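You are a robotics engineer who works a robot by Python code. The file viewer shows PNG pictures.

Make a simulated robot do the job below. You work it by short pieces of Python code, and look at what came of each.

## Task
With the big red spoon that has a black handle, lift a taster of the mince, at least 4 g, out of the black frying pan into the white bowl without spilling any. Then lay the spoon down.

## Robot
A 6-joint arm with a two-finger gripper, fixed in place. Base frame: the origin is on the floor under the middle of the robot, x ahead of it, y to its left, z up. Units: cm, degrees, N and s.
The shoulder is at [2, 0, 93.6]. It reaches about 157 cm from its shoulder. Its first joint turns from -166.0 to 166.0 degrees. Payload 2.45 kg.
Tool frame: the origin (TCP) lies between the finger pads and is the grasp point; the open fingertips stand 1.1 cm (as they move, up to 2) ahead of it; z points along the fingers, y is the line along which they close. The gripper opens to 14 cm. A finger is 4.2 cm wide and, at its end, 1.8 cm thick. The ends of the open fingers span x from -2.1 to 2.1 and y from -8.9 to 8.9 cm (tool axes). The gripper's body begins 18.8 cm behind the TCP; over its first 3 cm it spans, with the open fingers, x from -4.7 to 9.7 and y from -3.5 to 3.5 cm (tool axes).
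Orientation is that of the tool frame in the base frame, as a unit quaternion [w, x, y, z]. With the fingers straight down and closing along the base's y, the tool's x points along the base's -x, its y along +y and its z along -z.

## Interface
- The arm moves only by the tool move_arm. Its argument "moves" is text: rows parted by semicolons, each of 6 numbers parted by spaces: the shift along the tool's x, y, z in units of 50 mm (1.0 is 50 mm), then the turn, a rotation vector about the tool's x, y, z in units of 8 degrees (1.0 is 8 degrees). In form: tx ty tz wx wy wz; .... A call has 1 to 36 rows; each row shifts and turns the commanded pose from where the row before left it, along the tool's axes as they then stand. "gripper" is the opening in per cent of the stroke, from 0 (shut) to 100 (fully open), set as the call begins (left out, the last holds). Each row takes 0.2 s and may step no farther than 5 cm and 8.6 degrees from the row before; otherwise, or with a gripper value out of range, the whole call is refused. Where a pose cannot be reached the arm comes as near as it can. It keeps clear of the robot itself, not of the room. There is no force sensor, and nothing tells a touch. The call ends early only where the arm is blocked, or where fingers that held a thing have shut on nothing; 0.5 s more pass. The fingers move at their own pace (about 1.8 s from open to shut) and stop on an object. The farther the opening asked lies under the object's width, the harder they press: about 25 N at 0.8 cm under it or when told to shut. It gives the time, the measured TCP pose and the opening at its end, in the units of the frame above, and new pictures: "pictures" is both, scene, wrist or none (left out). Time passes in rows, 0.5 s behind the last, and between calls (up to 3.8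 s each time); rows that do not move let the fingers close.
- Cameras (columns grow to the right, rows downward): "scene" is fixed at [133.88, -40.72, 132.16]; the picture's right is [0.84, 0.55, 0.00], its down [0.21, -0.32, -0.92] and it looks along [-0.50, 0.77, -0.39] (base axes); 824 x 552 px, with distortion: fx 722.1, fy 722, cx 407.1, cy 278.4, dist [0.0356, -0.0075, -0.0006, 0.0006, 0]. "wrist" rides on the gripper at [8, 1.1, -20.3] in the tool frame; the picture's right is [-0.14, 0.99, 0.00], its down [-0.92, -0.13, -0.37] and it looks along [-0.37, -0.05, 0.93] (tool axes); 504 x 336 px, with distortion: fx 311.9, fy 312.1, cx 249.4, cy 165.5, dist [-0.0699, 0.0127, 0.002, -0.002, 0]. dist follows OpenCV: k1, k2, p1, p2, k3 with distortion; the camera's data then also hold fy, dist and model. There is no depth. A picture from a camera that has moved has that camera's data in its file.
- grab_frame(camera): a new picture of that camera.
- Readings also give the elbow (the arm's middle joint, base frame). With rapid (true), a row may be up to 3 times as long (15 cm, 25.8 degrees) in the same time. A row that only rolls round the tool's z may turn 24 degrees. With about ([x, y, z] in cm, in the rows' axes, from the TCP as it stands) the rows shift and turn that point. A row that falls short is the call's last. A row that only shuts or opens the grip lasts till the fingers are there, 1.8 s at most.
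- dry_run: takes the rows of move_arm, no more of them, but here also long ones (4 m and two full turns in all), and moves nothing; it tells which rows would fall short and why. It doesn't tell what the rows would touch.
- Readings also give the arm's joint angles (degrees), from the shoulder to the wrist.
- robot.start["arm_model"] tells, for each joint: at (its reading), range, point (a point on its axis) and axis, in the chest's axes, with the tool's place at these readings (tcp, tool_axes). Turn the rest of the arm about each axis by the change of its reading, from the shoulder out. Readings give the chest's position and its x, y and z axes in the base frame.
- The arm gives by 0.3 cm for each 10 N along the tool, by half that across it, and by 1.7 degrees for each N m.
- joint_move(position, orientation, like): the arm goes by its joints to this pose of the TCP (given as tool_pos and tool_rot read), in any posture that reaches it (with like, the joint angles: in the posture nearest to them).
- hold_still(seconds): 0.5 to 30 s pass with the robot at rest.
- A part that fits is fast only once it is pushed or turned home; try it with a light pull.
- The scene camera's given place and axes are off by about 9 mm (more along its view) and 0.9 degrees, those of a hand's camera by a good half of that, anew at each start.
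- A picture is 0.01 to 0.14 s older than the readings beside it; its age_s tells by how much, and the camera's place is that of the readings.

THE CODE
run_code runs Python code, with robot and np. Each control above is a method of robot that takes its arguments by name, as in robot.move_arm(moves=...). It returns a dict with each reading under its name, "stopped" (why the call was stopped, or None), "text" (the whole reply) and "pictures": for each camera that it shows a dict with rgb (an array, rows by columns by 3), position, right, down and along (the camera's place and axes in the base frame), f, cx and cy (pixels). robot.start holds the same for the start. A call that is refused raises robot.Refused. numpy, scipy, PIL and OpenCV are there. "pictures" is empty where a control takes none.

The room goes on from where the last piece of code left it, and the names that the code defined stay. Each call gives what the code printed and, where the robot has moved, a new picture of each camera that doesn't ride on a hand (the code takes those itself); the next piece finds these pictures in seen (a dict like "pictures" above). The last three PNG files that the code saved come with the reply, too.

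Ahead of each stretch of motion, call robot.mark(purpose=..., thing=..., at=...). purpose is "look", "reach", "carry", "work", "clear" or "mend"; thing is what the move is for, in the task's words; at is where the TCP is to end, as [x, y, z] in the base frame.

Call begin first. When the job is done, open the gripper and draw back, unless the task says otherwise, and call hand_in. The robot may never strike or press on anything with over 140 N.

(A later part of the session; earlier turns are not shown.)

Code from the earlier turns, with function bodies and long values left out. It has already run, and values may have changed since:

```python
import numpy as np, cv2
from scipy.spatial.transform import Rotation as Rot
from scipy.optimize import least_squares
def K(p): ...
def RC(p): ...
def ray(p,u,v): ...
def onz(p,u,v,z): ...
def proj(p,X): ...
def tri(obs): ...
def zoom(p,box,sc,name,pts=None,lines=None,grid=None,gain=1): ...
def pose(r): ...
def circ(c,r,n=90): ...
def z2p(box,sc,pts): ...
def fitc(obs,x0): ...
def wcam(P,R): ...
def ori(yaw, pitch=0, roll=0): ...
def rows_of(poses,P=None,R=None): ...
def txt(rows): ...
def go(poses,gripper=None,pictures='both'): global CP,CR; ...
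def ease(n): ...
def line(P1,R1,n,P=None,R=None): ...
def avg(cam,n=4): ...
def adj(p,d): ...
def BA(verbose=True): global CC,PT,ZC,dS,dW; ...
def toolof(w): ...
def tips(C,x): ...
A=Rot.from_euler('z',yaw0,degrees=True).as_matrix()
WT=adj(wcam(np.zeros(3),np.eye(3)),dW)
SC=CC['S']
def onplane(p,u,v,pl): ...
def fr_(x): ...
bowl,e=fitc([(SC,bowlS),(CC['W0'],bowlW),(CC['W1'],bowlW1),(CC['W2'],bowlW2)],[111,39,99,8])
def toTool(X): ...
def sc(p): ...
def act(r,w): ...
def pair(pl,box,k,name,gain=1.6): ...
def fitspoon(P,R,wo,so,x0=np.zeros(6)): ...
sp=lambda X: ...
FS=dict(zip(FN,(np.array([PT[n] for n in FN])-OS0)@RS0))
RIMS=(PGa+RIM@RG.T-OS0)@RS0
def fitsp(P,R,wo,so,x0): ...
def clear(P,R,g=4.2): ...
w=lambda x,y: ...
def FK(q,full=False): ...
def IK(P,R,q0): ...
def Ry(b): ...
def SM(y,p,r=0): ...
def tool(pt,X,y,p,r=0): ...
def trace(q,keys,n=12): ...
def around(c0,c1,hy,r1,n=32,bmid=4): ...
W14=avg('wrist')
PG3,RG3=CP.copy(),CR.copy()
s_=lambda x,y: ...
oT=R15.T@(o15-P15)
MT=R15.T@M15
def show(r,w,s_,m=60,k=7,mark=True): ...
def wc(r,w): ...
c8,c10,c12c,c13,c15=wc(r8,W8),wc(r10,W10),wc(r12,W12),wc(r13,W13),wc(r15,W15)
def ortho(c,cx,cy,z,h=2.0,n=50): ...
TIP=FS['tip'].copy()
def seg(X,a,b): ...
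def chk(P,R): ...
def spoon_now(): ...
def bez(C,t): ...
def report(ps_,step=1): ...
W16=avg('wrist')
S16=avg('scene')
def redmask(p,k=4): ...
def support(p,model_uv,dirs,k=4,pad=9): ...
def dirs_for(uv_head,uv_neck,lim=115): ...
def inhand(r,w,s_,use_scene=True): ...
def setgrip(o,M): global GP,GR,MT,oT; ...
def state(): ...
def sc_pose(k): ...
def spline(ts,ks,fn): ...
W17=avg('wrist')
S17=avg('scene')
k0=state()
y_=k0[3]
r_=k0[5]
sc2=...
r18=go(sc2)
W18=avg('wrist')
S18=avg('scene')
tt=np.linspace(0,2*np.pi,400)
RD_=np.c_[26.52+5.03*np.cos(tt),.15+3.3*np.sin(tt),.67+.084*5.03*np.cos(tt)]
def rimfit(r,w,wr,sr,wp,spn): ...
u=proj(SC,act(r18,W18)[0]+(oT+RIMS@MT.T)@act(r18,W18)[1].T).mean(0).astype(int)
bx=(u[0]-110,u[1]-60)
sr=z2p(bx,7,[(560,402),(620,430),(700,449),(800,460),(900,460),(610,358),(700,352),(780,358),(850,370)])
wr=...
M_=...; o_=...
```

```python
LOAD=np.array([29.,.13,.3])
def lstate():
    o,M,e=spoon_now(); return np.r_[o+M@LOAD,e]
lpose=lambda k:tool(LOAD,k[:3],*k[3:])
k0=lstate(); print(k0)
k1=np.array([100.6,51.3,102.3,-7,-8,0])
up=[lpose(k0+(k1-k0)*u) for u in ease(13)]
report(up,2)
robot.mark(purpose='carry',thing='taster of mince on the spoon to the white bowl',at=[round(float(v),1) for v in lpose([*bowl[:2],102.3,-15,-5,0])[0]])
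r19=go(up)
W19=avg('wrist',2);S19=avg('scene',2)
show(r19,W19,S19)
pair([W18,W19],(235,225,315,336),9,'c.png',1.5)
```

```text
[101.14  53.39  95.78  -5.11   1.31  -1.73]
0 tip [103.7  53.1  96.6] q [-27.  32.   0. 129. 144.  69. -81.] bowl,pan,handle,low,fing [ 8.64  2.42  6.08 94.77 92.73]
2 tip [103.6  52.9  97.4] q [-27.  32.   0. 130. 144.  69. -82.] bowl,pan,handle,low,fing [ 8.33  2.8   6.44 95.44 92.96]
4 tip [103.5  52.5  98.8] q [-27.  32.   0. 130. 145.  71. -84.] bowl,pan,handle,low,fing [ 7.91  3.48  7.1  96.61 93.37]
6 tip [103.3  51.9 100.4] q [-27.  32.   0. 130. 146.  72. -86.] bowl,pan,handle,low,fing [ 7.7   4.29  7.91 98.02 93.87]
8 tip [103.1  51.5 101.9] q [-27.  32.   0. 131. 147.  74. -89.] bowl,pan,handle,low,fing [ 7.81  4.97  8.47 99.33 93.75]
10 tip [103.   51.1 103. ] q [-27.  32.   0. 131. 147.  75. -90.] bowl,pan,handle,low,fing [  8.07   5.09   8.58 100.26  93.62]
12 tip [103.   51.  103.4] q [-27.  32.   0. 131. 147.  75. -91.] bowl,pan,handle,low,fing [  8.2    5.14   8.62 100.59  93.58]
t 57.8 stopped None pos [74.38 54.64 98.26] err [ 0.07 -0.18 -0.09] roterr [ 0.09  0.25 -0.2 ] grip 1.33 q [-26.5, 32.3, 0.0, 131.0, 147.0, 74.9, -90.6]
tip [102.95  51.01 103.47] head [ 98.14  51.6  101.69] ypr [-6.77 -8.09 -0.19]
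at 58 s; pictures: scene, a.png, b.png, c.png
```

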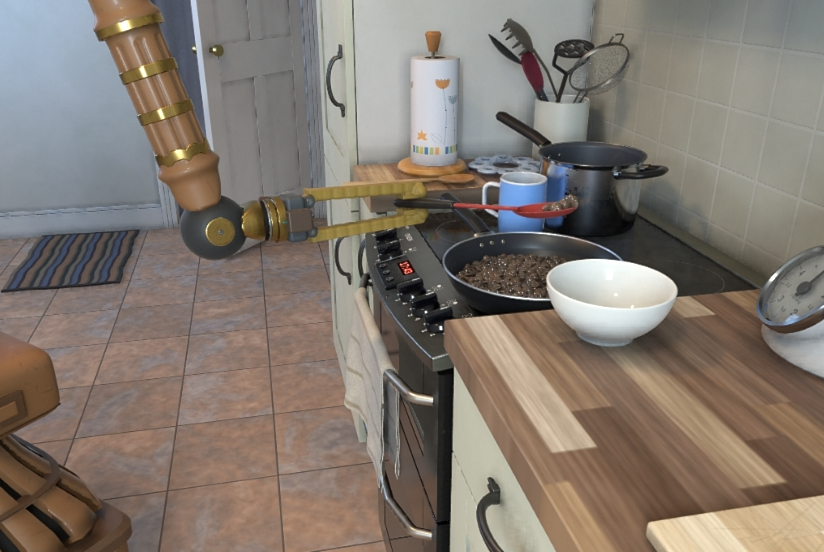

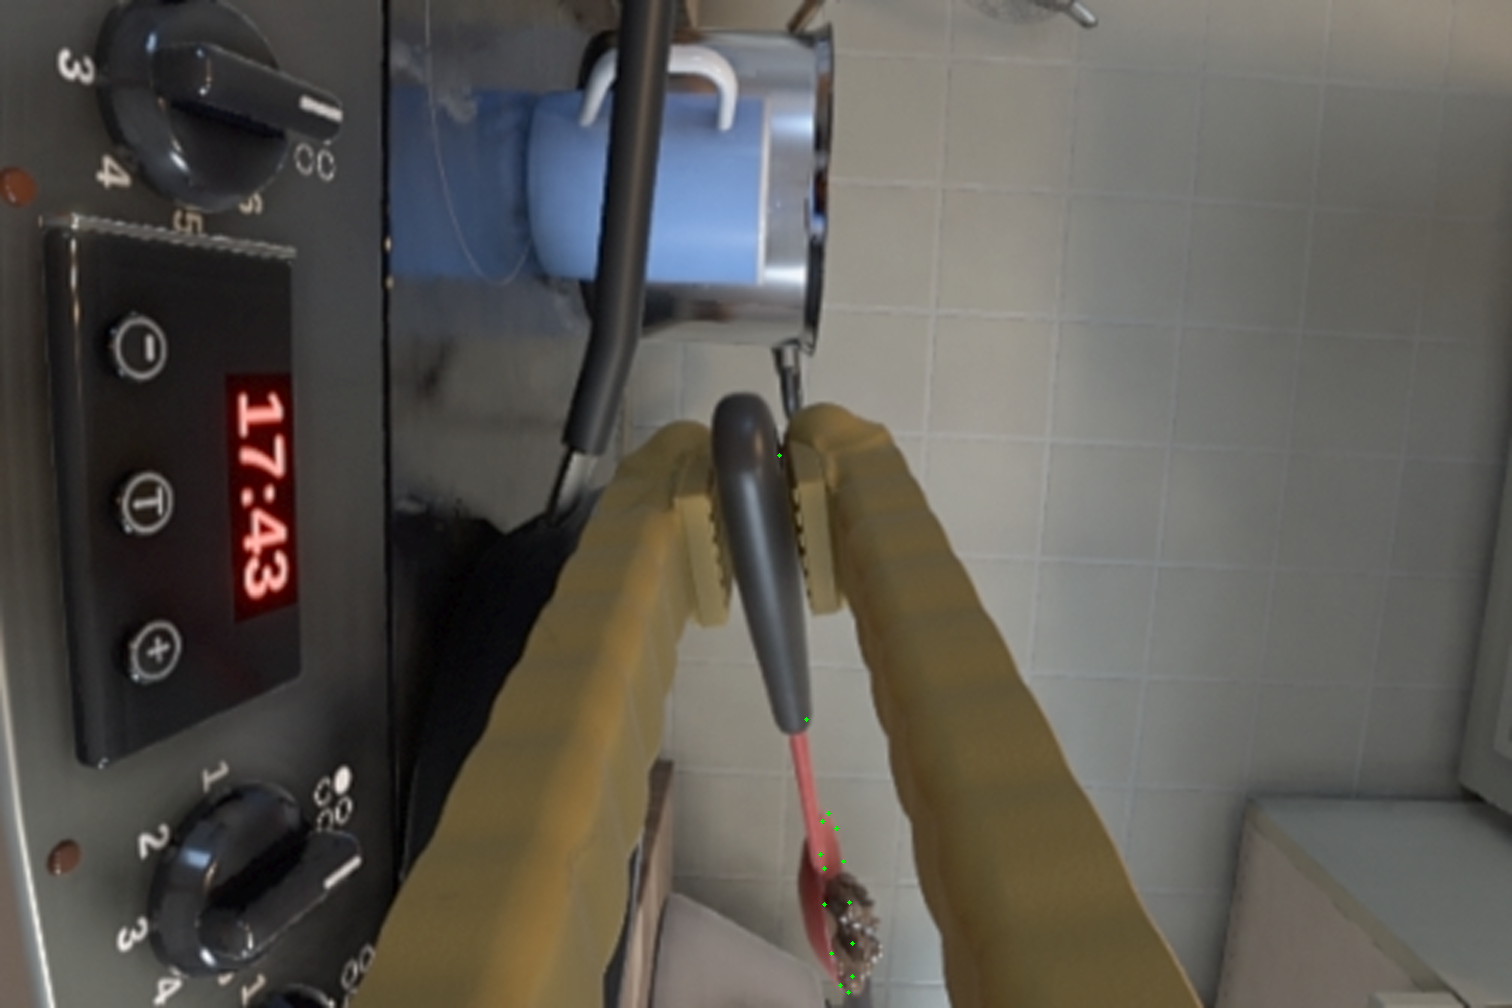

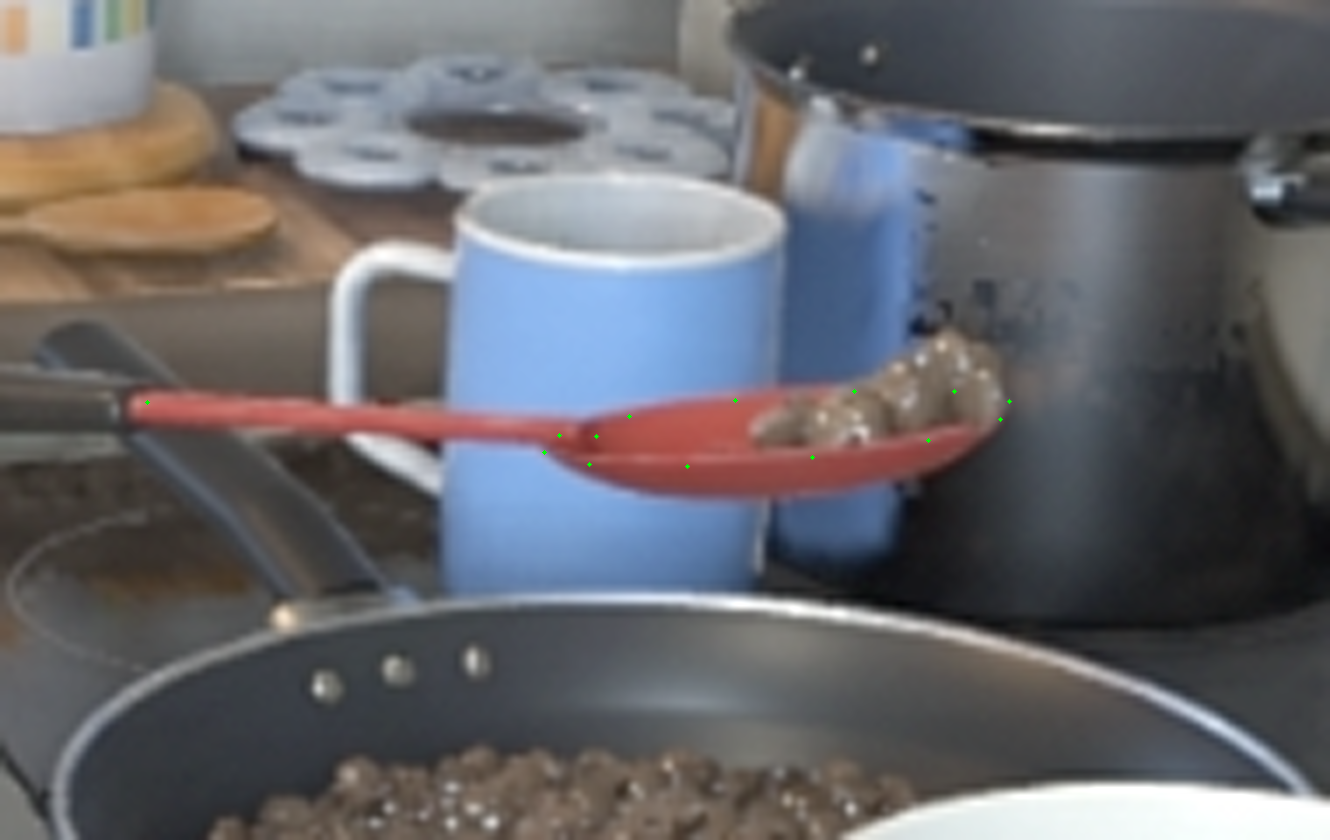

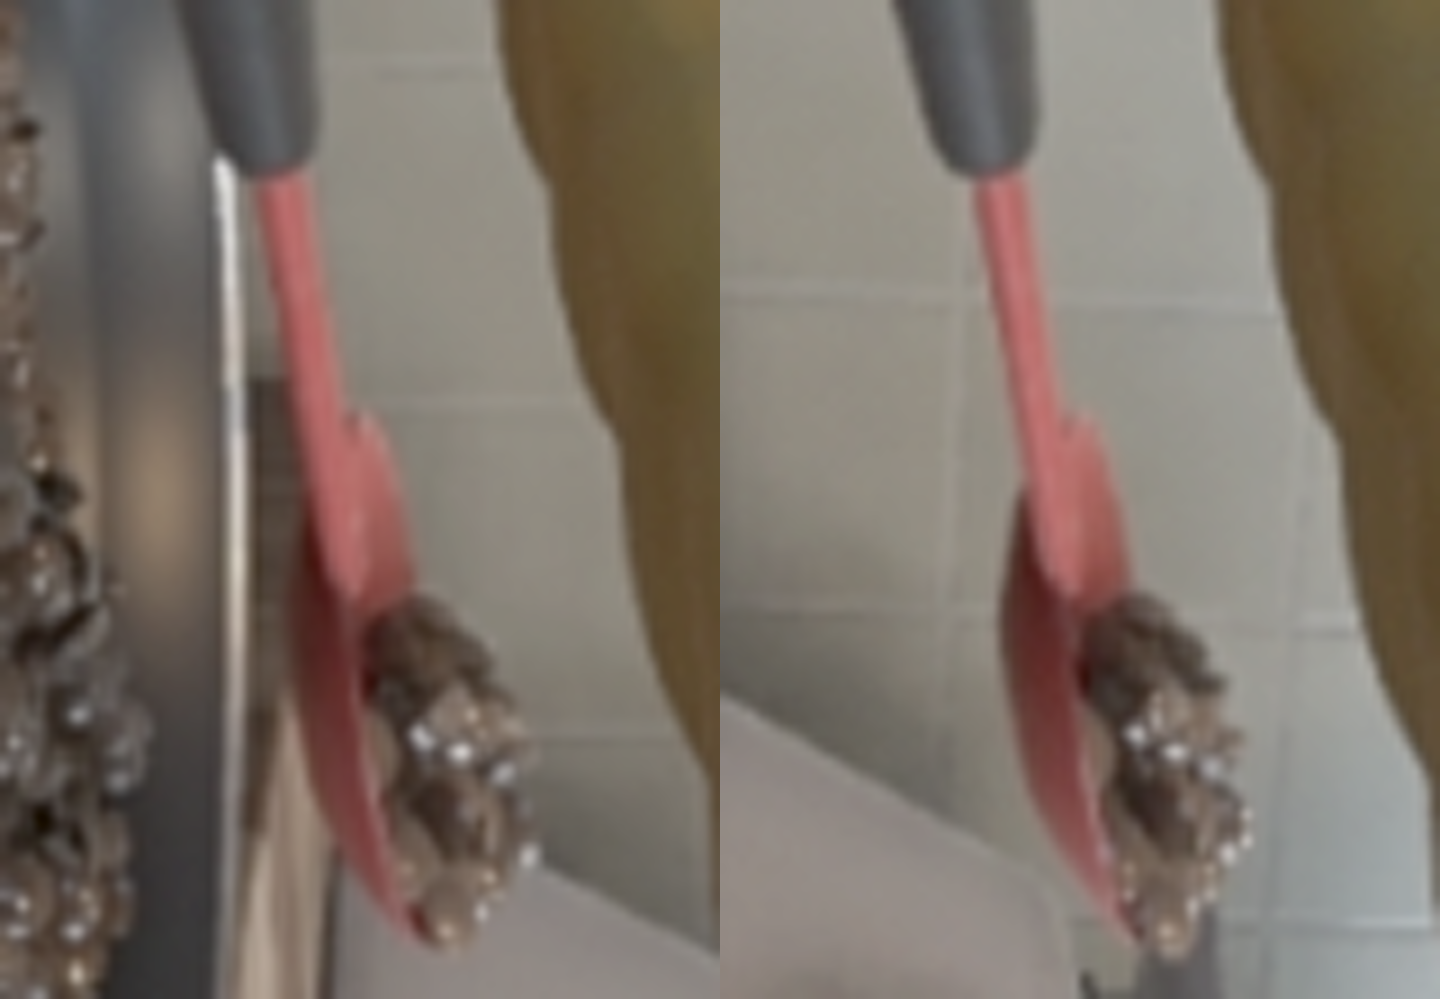

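```python
k0=lstate()
k1=np.array([bowl[0]-.7,bowl[1]+.2,102.4,-15,-5,0])
cross=[]
for u in ease(18):
    k=k0+(k1-k0)*u; k[4]=k0[4]+(k1[4]-k0[4])*u**2; k[2]+=.3*np.sin(np.pi*u); cross.append(lpose(k))
report(cross,2)
assert min(chk(*p)[:3].min() for p in cross)>1.2
r20=go(cross)
W20=avg('wrist',2);S20=avg('scene',2)
show(r20,W20,S20,m=85,k=5)
pair([W19,W20],(235,225,315,336),9,'c.png',1.5)
c20=wc(r20,W20)
zoom(c20,(120,150,360,336),6,'a.png',lines=[proj(c20,circ(bowl[:3],bowl[3]))],gain=1.3)
```

```text
0 tip [103.1  50.9 103.4] q [-26.  32.   0. 131. 147.  75. -91.] bowl,pan,handle,low,fing [  8.1    5.07   8.63 100.6   93.58]
2 tip [103.7  50.1 103.5] q [-26.  32.   0. 131. 147.  75. -90.] bowl,pan,handle,low,fing [  7.3    4.57   8.7  100.66  93.66]
4 tip [104.9  48.7 103.6] q [-25.  32.   0. 130. 147.  74. -90.] bowl,pan,handle,low,fing [  5.94   3.8    8.88 100.77  93.82]
6 tip [106.5  46.8 103.7] q [-24.  32.   0. 130. 147.  74. -89.] bowl,pan,handle,low,fing [  4.45   3.27   9.18 100.9   94.11]
8 tip [108.4  44.6 103.8] q [-22.  32.   0. 129. 147.  73. -89.] bowl,pan,handle,low,fing [  3.07   3.39   9.63 101.    94.48]
10 tip [110.2  42.4 103.7] q [-21.  32.   0. 128. 147.  72. -87.] bowl,pan,handle,low,fing [  2.14   3.04  10.42 101.02  94.91]
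12 tip [111.9  40.4 103.6] q [-20.  32.   0. 127. 146.  71. -86.] bowl,pan,handle,low,fing [  1.85   3.28  11.48 100.98  95.33]
14 tip [113.1  39.  103.5] q [-19.  32.   0. 126. 146.  70. -85.] bowl,pan,handle,low,fing [  1.91   3.46  12.44 100.94  95.68]
16 tip [113.7  38.3 103.4] q [-19.  32.   0. 126. 146.  69. -85.] bowl,pan,handle,low,fing [  2.05   3.6   13.01 100.91  95.89]
17 tip [113.8  38.2 103.4] q [-19.  32.   0. 126. 146.  69. -85.] bowl,pan,handle,low,fing [  2.07   3.62  13.08 100.91  95.92]
t 61.9 stopped None pos [85.71 46.1  99.63] err [ 0.    0.1  -0.21] roterr [-0.1   0.37 -0.06] grip 1.33 q [-18.7, 32.5, 0.0, 125.4, 145.9, 69.5, -84.6]
tip [113.75  38.38 103.33] head [108.99  39.65 101.8 ] ypr [-14.67  -5.     0.1 ]
at 62 s; pictures: scene, b.png, c.png, a.png
```

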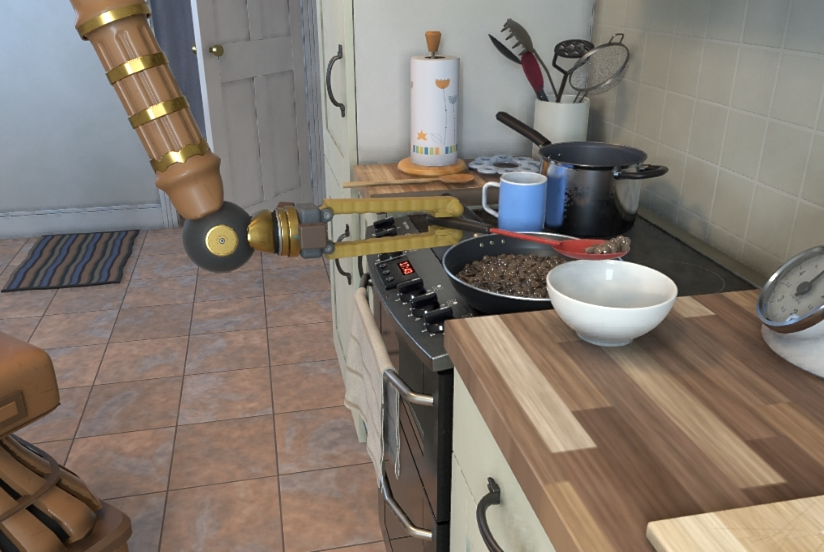

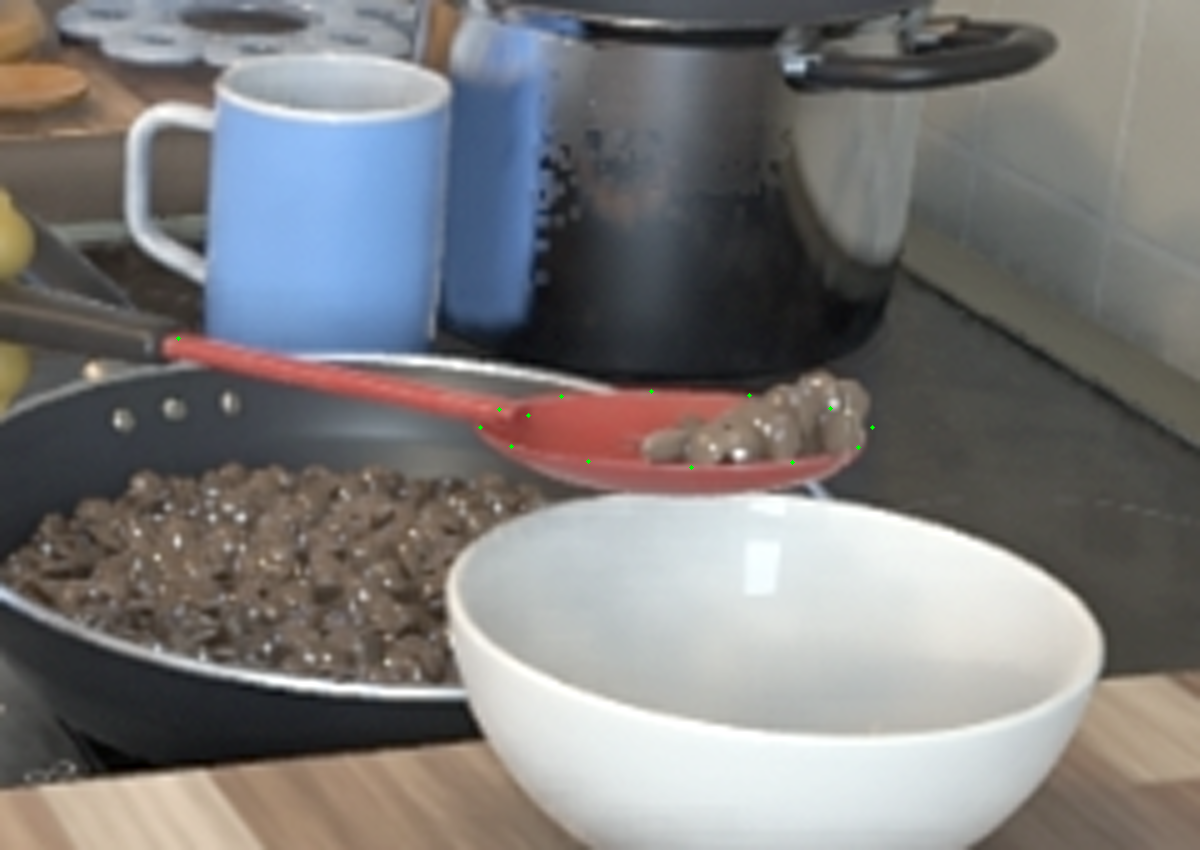

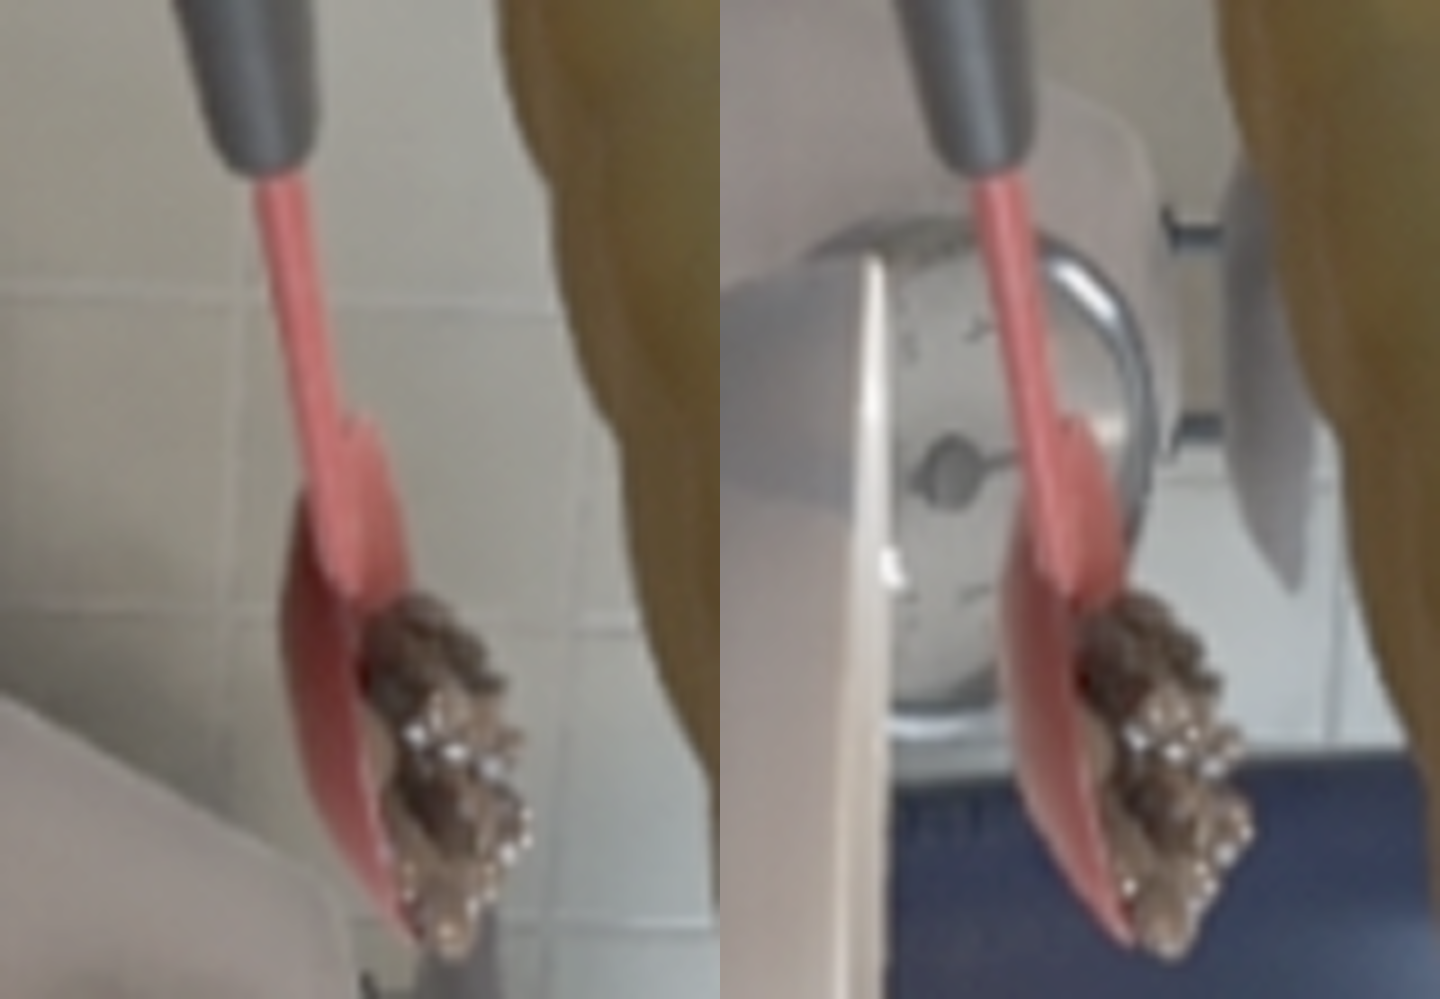

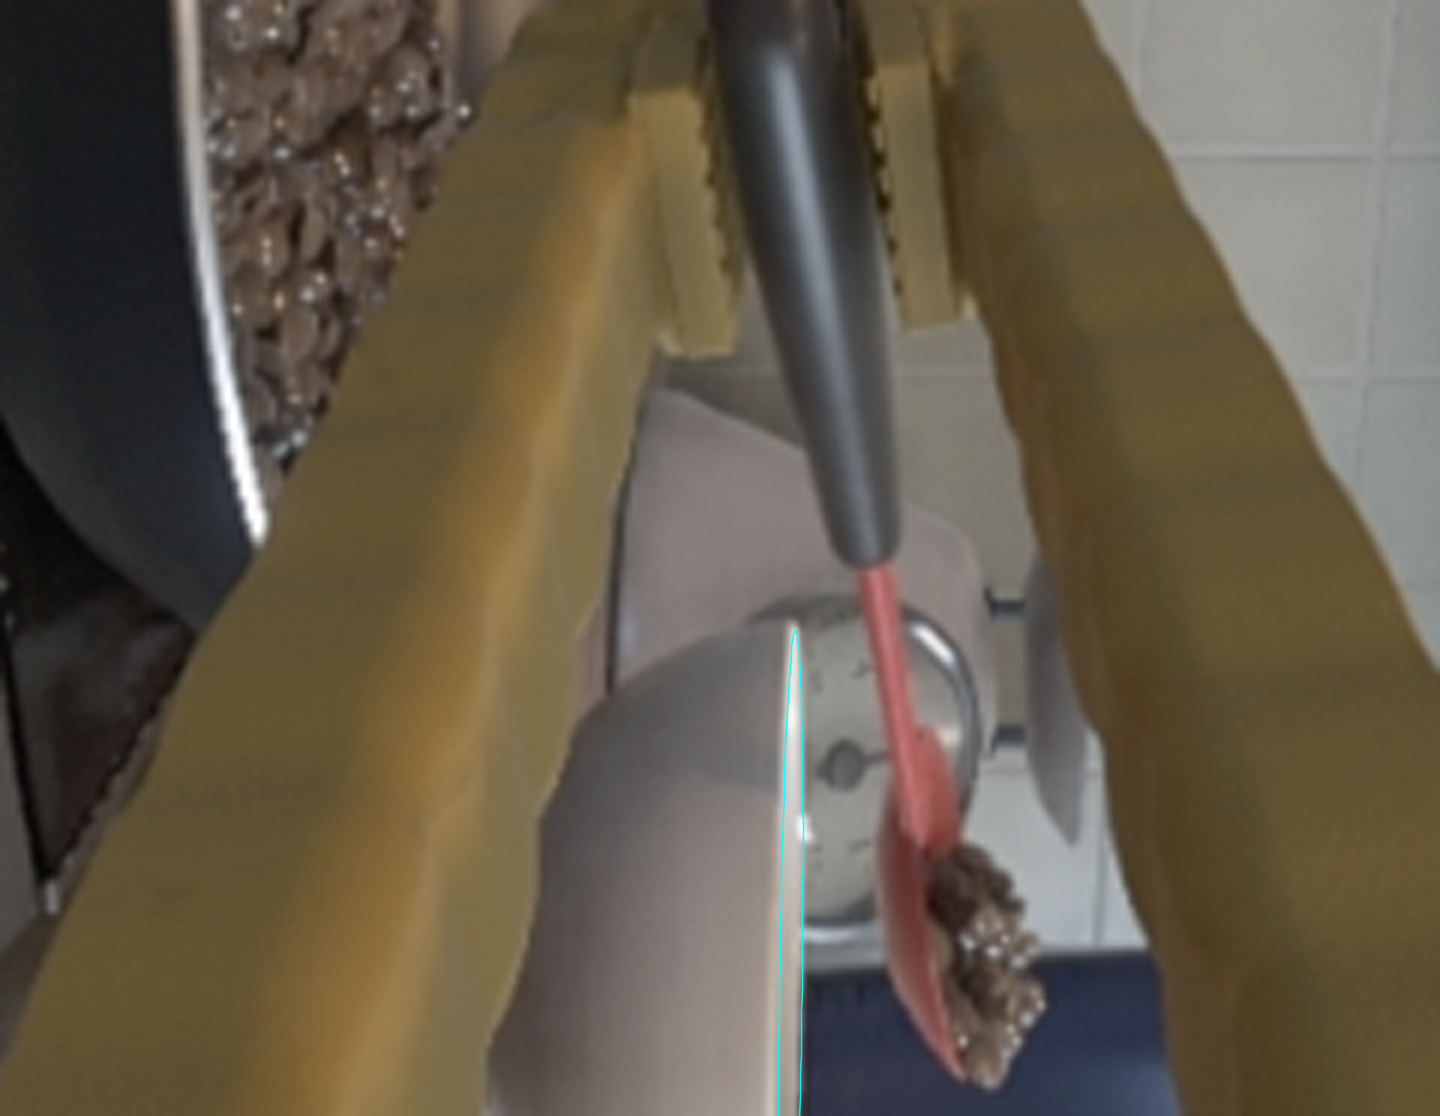

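```python
UB=np.array([np.cos(np.radians(-15)),np.sin(np.radians(-15)),0]); B_=np.r_[bowl[:2],0]
def tstate():
    o,M,e=spoon_now(); return np.r_[o+M@TIP,e]
tpose=lambda k:tool(TIP,k[:3],*k[3:])
kb=lambda a,z,p:np.r_[B_+a*UB+[0,0,z],-15,p,0]
tipo=spline([0,10,16,22,30],[tstate(),kb(1.3,99.2,18),kb(.7,97.1,37),kb(0,96.6,56),kb(-.4,96.8,74)],tpose)
report(tipo,2)
rows=rows_of(tipo); print(np.linalg.norm(rows[:,:3],axis=1).max(),np.linalg.norm(rows[:,3:],axis=1).max())
d=robot.dry_run(moves=txt(rows))['text']; print(d)
assert 'every row is in reach' in d and min(chk(*p)[:3].min() for p in tipo)>.8
robot.mark(purpose='work',thing='tip the mince off the spoon into the white bowl',at=[round(float(v),1) for v in tipo[-1][0]])
r21=go(tipo)
W21=avg('wrist',2);S21=avg('scene',2)
show(r21,W21,S21,m=85,k=5)
zoom(W21,(200,220,340,336),9,'c.png',gain=1.2)
```

```text
0 tip [113.8  38.2 103.3] q [-19.  32.   0. 126. 146.  69. -84.] bowl,pan,handle,low,fing [  2.05   3.75  13.1  100.87  96.16]
2 tip [113.7  38.2 102.7] q [-19.  31.   0. 125. 145.  67. -81.] bowl,pan,handle,low,fing [  1.84   4.68  13.3  100.6   97.39]
4 tip [113.7  38.2 101.8] q [-19.  29.   0. 125. 144.  63. -74.] bowl,pan,handle,low,fing [  1.56   6.33  13.85 100.12  98.96]
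6 tip [113.6  38.2 100.7] q [-19.  27.   0. 124. 141.  58. -65.] bowl,pan,handle,low,fing [  1.27   8.06  14.85  99.53 100.64]
8 tip [113.4  38.3  99.6] q [-18.  25.   0. 122. 137.  53. -55.] bowl,pan,handle,low,fing [  1.06   7.97  16.21  98.92 102.47]
10 tip [113.3  38.3  98.8] q [-17.  23.   0. 120. 131.  49. -45.] bowl,pan,handle,low,fing [  1.03   7.82  17.76  98.39 104.28]
12 tip [113.1  38.3  98. ] q [-17.  22.   0. 117. 124.  46. -32.] bowl,pan,handle,low,fing [  1.04   7.68  19.69  97.76 106.31]
14 tip [112.9  38.4  97.3] q [-16.  21.   0. 113. 115.  44. -18.] bowl,pan,handle,low,fing [  1.2    7.66  21.99  97.15 108.53]
16 tip [112.7  38.5  97. ] q [-15.  21.   0. 109. 106.  43.  -3.] bowl,pan,handle,low,fing [  1.59   7.85  24.57  96.83 110.9 ]
18 tip [112.4  38.5  96.7] q [-13.  22.   0. 104.  97.  44.  13.] bowl,pan,handle,low,fing [  2.03   8.05  27.07  96.62 113.25]
20 tip [112.2  38.6  96.6] q [-12.  23.   0.  99.  89.  46.  27.] bowl,pan,handle,low,fing [  2.46   8.24  29.39  96.51 115.36]
22 tip [112.   38.6  96.6] q [-11.  24.   0.  94.  83.  49.  38.] bowl,pan,handle,low,fing [  2.9    8.47  31.28  96.51 117.15]
24 tip [111.9  38.7  96.7] q [-10.  26.   0.  88.  78.  52.  49.] bowl,pan,handle,low,fing [  3.34   8.7   31.83  96.58 118.92]
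26 tip [111.8  38.7  96.7] q [-9. 29.  0. 83. 74. 56. 58.] bowl,pan,handle,low,fing [  3.55   8.89  32.29  96.67 120.32]
28 tip [111.7  38.7  96.8] q [-9. 30.  0. 79. 72. 59. 63.] bowl,pan,handle,low,fing [  3.61   8.98  32.55  96.73 121.09]
29 tip [111.7  38.7  96.8] q [-8. 30.  0. 79. 72. 59. 64.] bowl,pan,handle,low,fing [  3.62   8.99  32.59  96.74 121.2 ]
0.307979432502378 0.4154853246895354
every row is in reach
t 68.6 stopped None pos [102.82  41.36 124.61] err [-0.23 -0.01 -0.13] roterr [0.27 0.12 0.07] grip 1.33 q [-8.4, 30.3, 0.0, 78.7, 71.8, 59.0, 64.1]
tip [111.41  38.76  96.7 ] head [109.08  39.41 101.26] ypr [-14.82  74.16  -0.02]
at 69 s; pictures: scene, a.png, b.png, c.png
```

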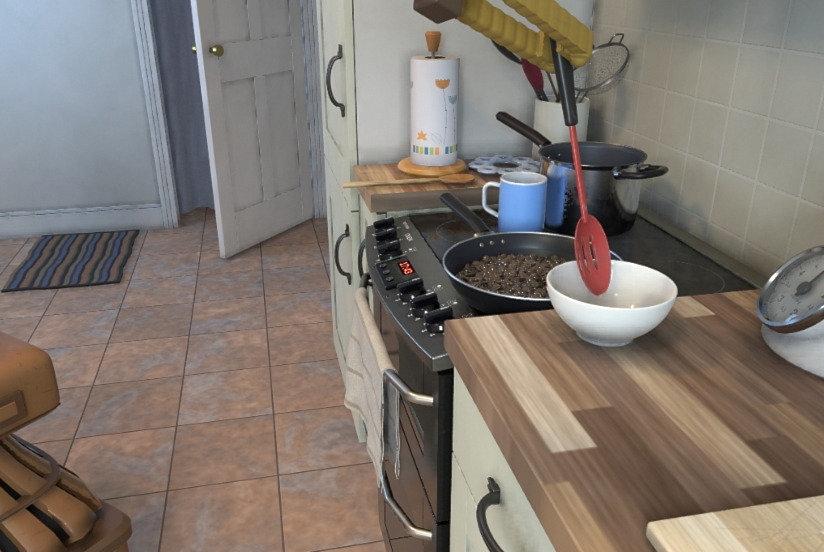

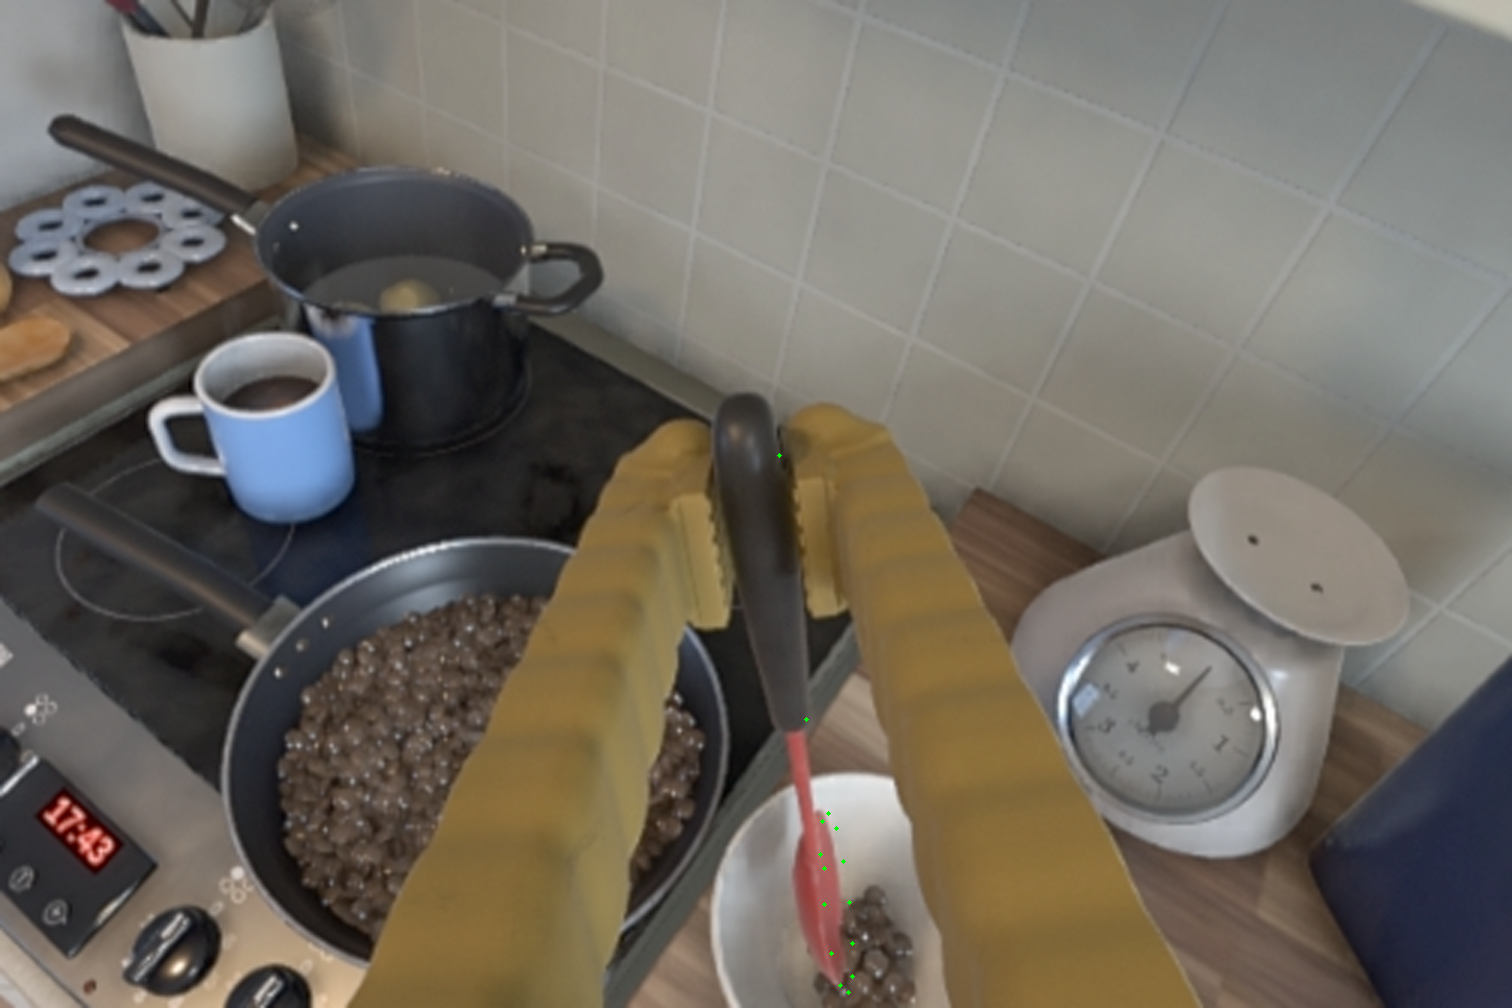

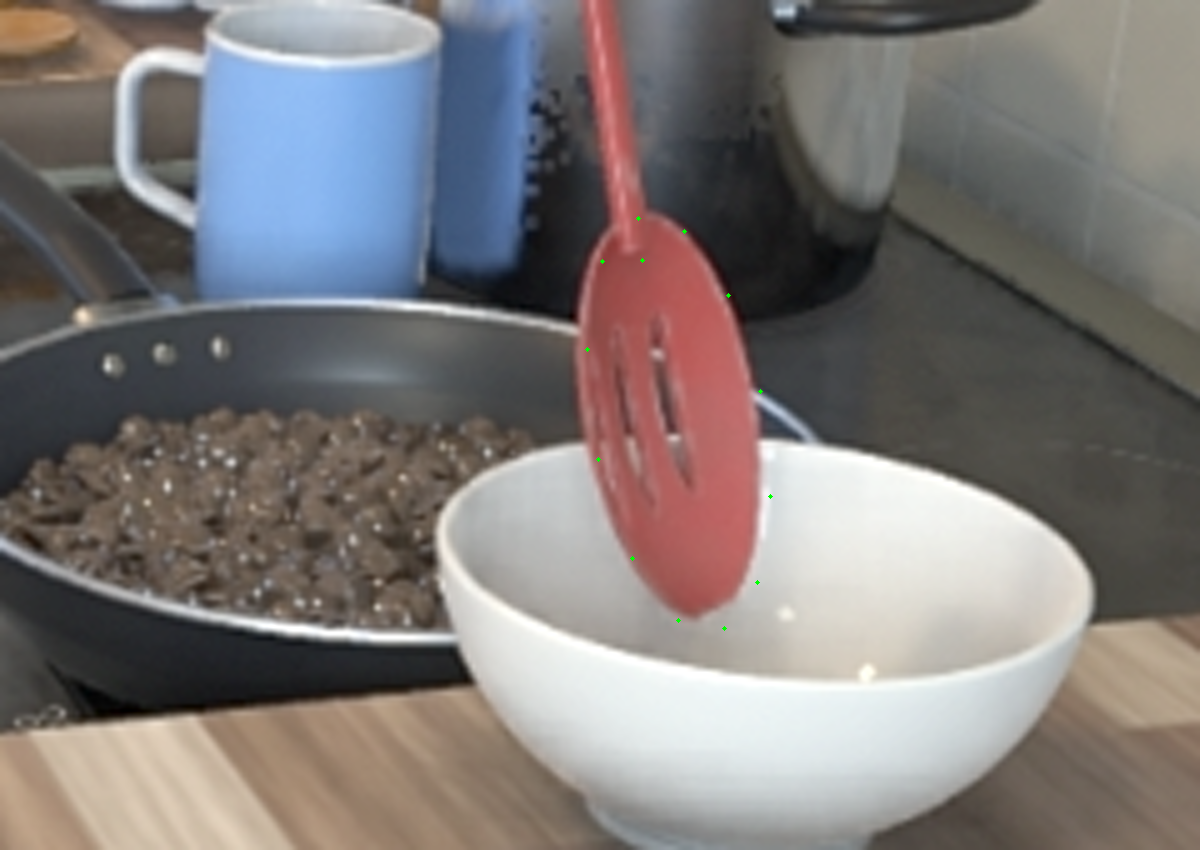

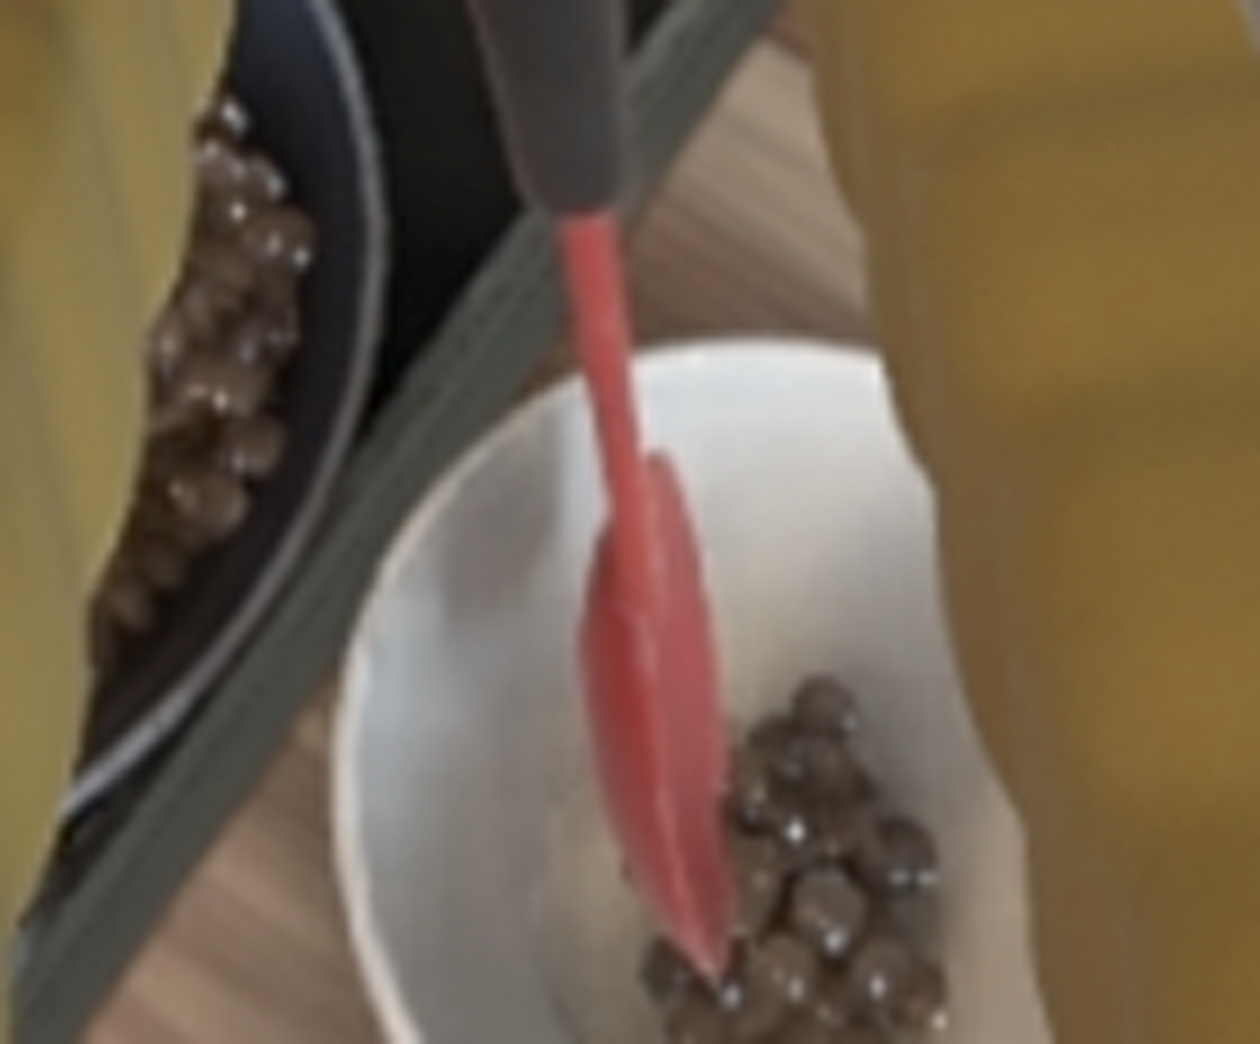

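```python
o_,M_=inhand(r21,W21,S21); setgrip(o_,M_)
PF=PG3+A@np.array([.65,.8,0])+[0,0,.08]; RF=RG3.copy(); print('final',PF,clear(PF,RF,1.4),clear(PF,RF,4.0))
oF=PF+RF@oT; MF=RF@MT; kF=np.r_[oF+MF@TIP,Rot.from_matrix(MF).as_euler('ZYX',degrees=True)]; print(kF)
k0=tstate(); km=np.array([114.3,29.5,102,-21,57,1.5])
back1=[]
for u in ease(13):
    k=k0+(km-k0)*u; k[:3]=bez([k0[:3],k0[:3]+[.8,0,6],[113,35,104],km[:3]],u); back1.append(tpose(k))
report(back1)
assert min(chk(*p)[:3].min() for p in back1)>1.8
robot.mark(purpose='carry',thing='big red spoon, to lay it down on the counter',at=[round(float(v),1) for v in PF])
r22=go(back1)
W22=avg('wrist');S22=avg('scene')
show(r22,W22,S22,m=85,k=5,mark=False)
c22=wc(r22,W22); u=proj(c22,[*bowl[:2],93.3])[0].astype(int); print(u)
zoom(W22,(u[0]-50,u[1]-45,u[0]+50,min(336,u[1]+45)),12,'c.png',gain=1.3)
```

```text
d yaw,pitch,roll,slide [ 0.77  0.82 -0.24 -0.21] hand off [-0.03 -0.01  0.04] rms 1.2392534765161294 tip [111.04  39.26  96.82] tip by command [111.39  39.22  96.88]
final [93.49 35.64 92.81] [0.8  3.15] [0.8  3.75]
[119.48  22.43  93.3  -26.19   0.98   4.49]
0 tip [111.4  39.2  97.1] q [-8. 30.  0. 79. 72. 59. 64.] bowl,pan,handle,low,fing [  3.35   8.77  32.24  97.09 121.41]
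1 tip [111.5  39.2  97.9] q [-9. 30.  0. 79. 72. 58. 64.] bowl,pan,handle,low,fing [  3.67   9.3   32.49  97.81 121.98]
2 tip [111.7  39.   98.9] q [-9. 29.  0. 80. 72. 57. 63.] bowl,pan,handle,low,fing [  4.29  10.16  32.94  98.86 122.79]
3 tip [111.9  38.7 100.1] q [-9. 28.  0. 81. 72. 55. 62.] bowl,pan,handle,low,fing [  5.15  11.26  33.59 100.04 123.63]
4 tip [112.2  38.  101.2] q [-9. 26.  0. 82. 73. 54. 60.] bowl,pan,handle,low,fing [  5.47  12.5   34.44 101.16 124.32]
5 tip [112.5  37.  102.1] q [-9. 25.  0. 84. 74. 52. 58.] bowl,pan,handle,low,fing [  5.45  13.74  35.41 102.04 124.71]
6 tip [112.8  35.8 102.7] q [-9. 24.  0. 86. 75. 50. 55.] bowl,pan,handle,low,fing [  5.08  14.89  36.45 102.6  124.73]
7 tip [113.2  34.3 102.9] q [-9. 23.  0. 88. 77. 48. 51.] bowl,pan,handle,low,fing [  4.45  15.88  37.48 102.82 124.39]
8 tip [113.5  32.9 102.8] q [-9. 22.  0. 90. 78. 47. 48.] bowl,pan,handle,low,fing [  3.81  16.7   38.45 102.75 123.79]
9 tip [113.8  31.5 102.6] q [-8. 21.  0. 92. 80. 46. 44.] bowl,pan,handle,low,fing [  3.36  17.37  39.28 102.51 123.08]
10 tip [114.1  30.4 102.3] q [-8. 21.  0. 93. 82. 45. 41.] bowl,pan,handle,low,fing [  3.17  17.84  39.92 102.21 122.42]
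11 tip [114.2  29.7 102.1] q [-8. 21.  0. 94. 83. 44. 40.] bowl,pan,handle,low,fing [  3.1   18.14  40.07 101.98 121.96]
12 tip [114.3  29.5 102. ] q [-8. 21.  0. 94. 83. 44. 39.] bowl,pan,handle,low,fing [  3.11  18.23  40.05 101.9  121.8 ]
t 71.7 stopped None pos [ 98.8   35.71 126.01] err [-0.02 -0.09  0.12] roterr [ 0.17 -0.21  0.01] grip 1.33 q [-7.8, 20.8, 0.0, 94.2, 82.3, 44.3, 39.7]
tip [114.16  29.29 102.14] head [110.77  30.67 105.78] ypr [-21.46  57.08   0.95]
[223 272]
at 72 s; pictures: scene, a.png, b.png, c.png
```

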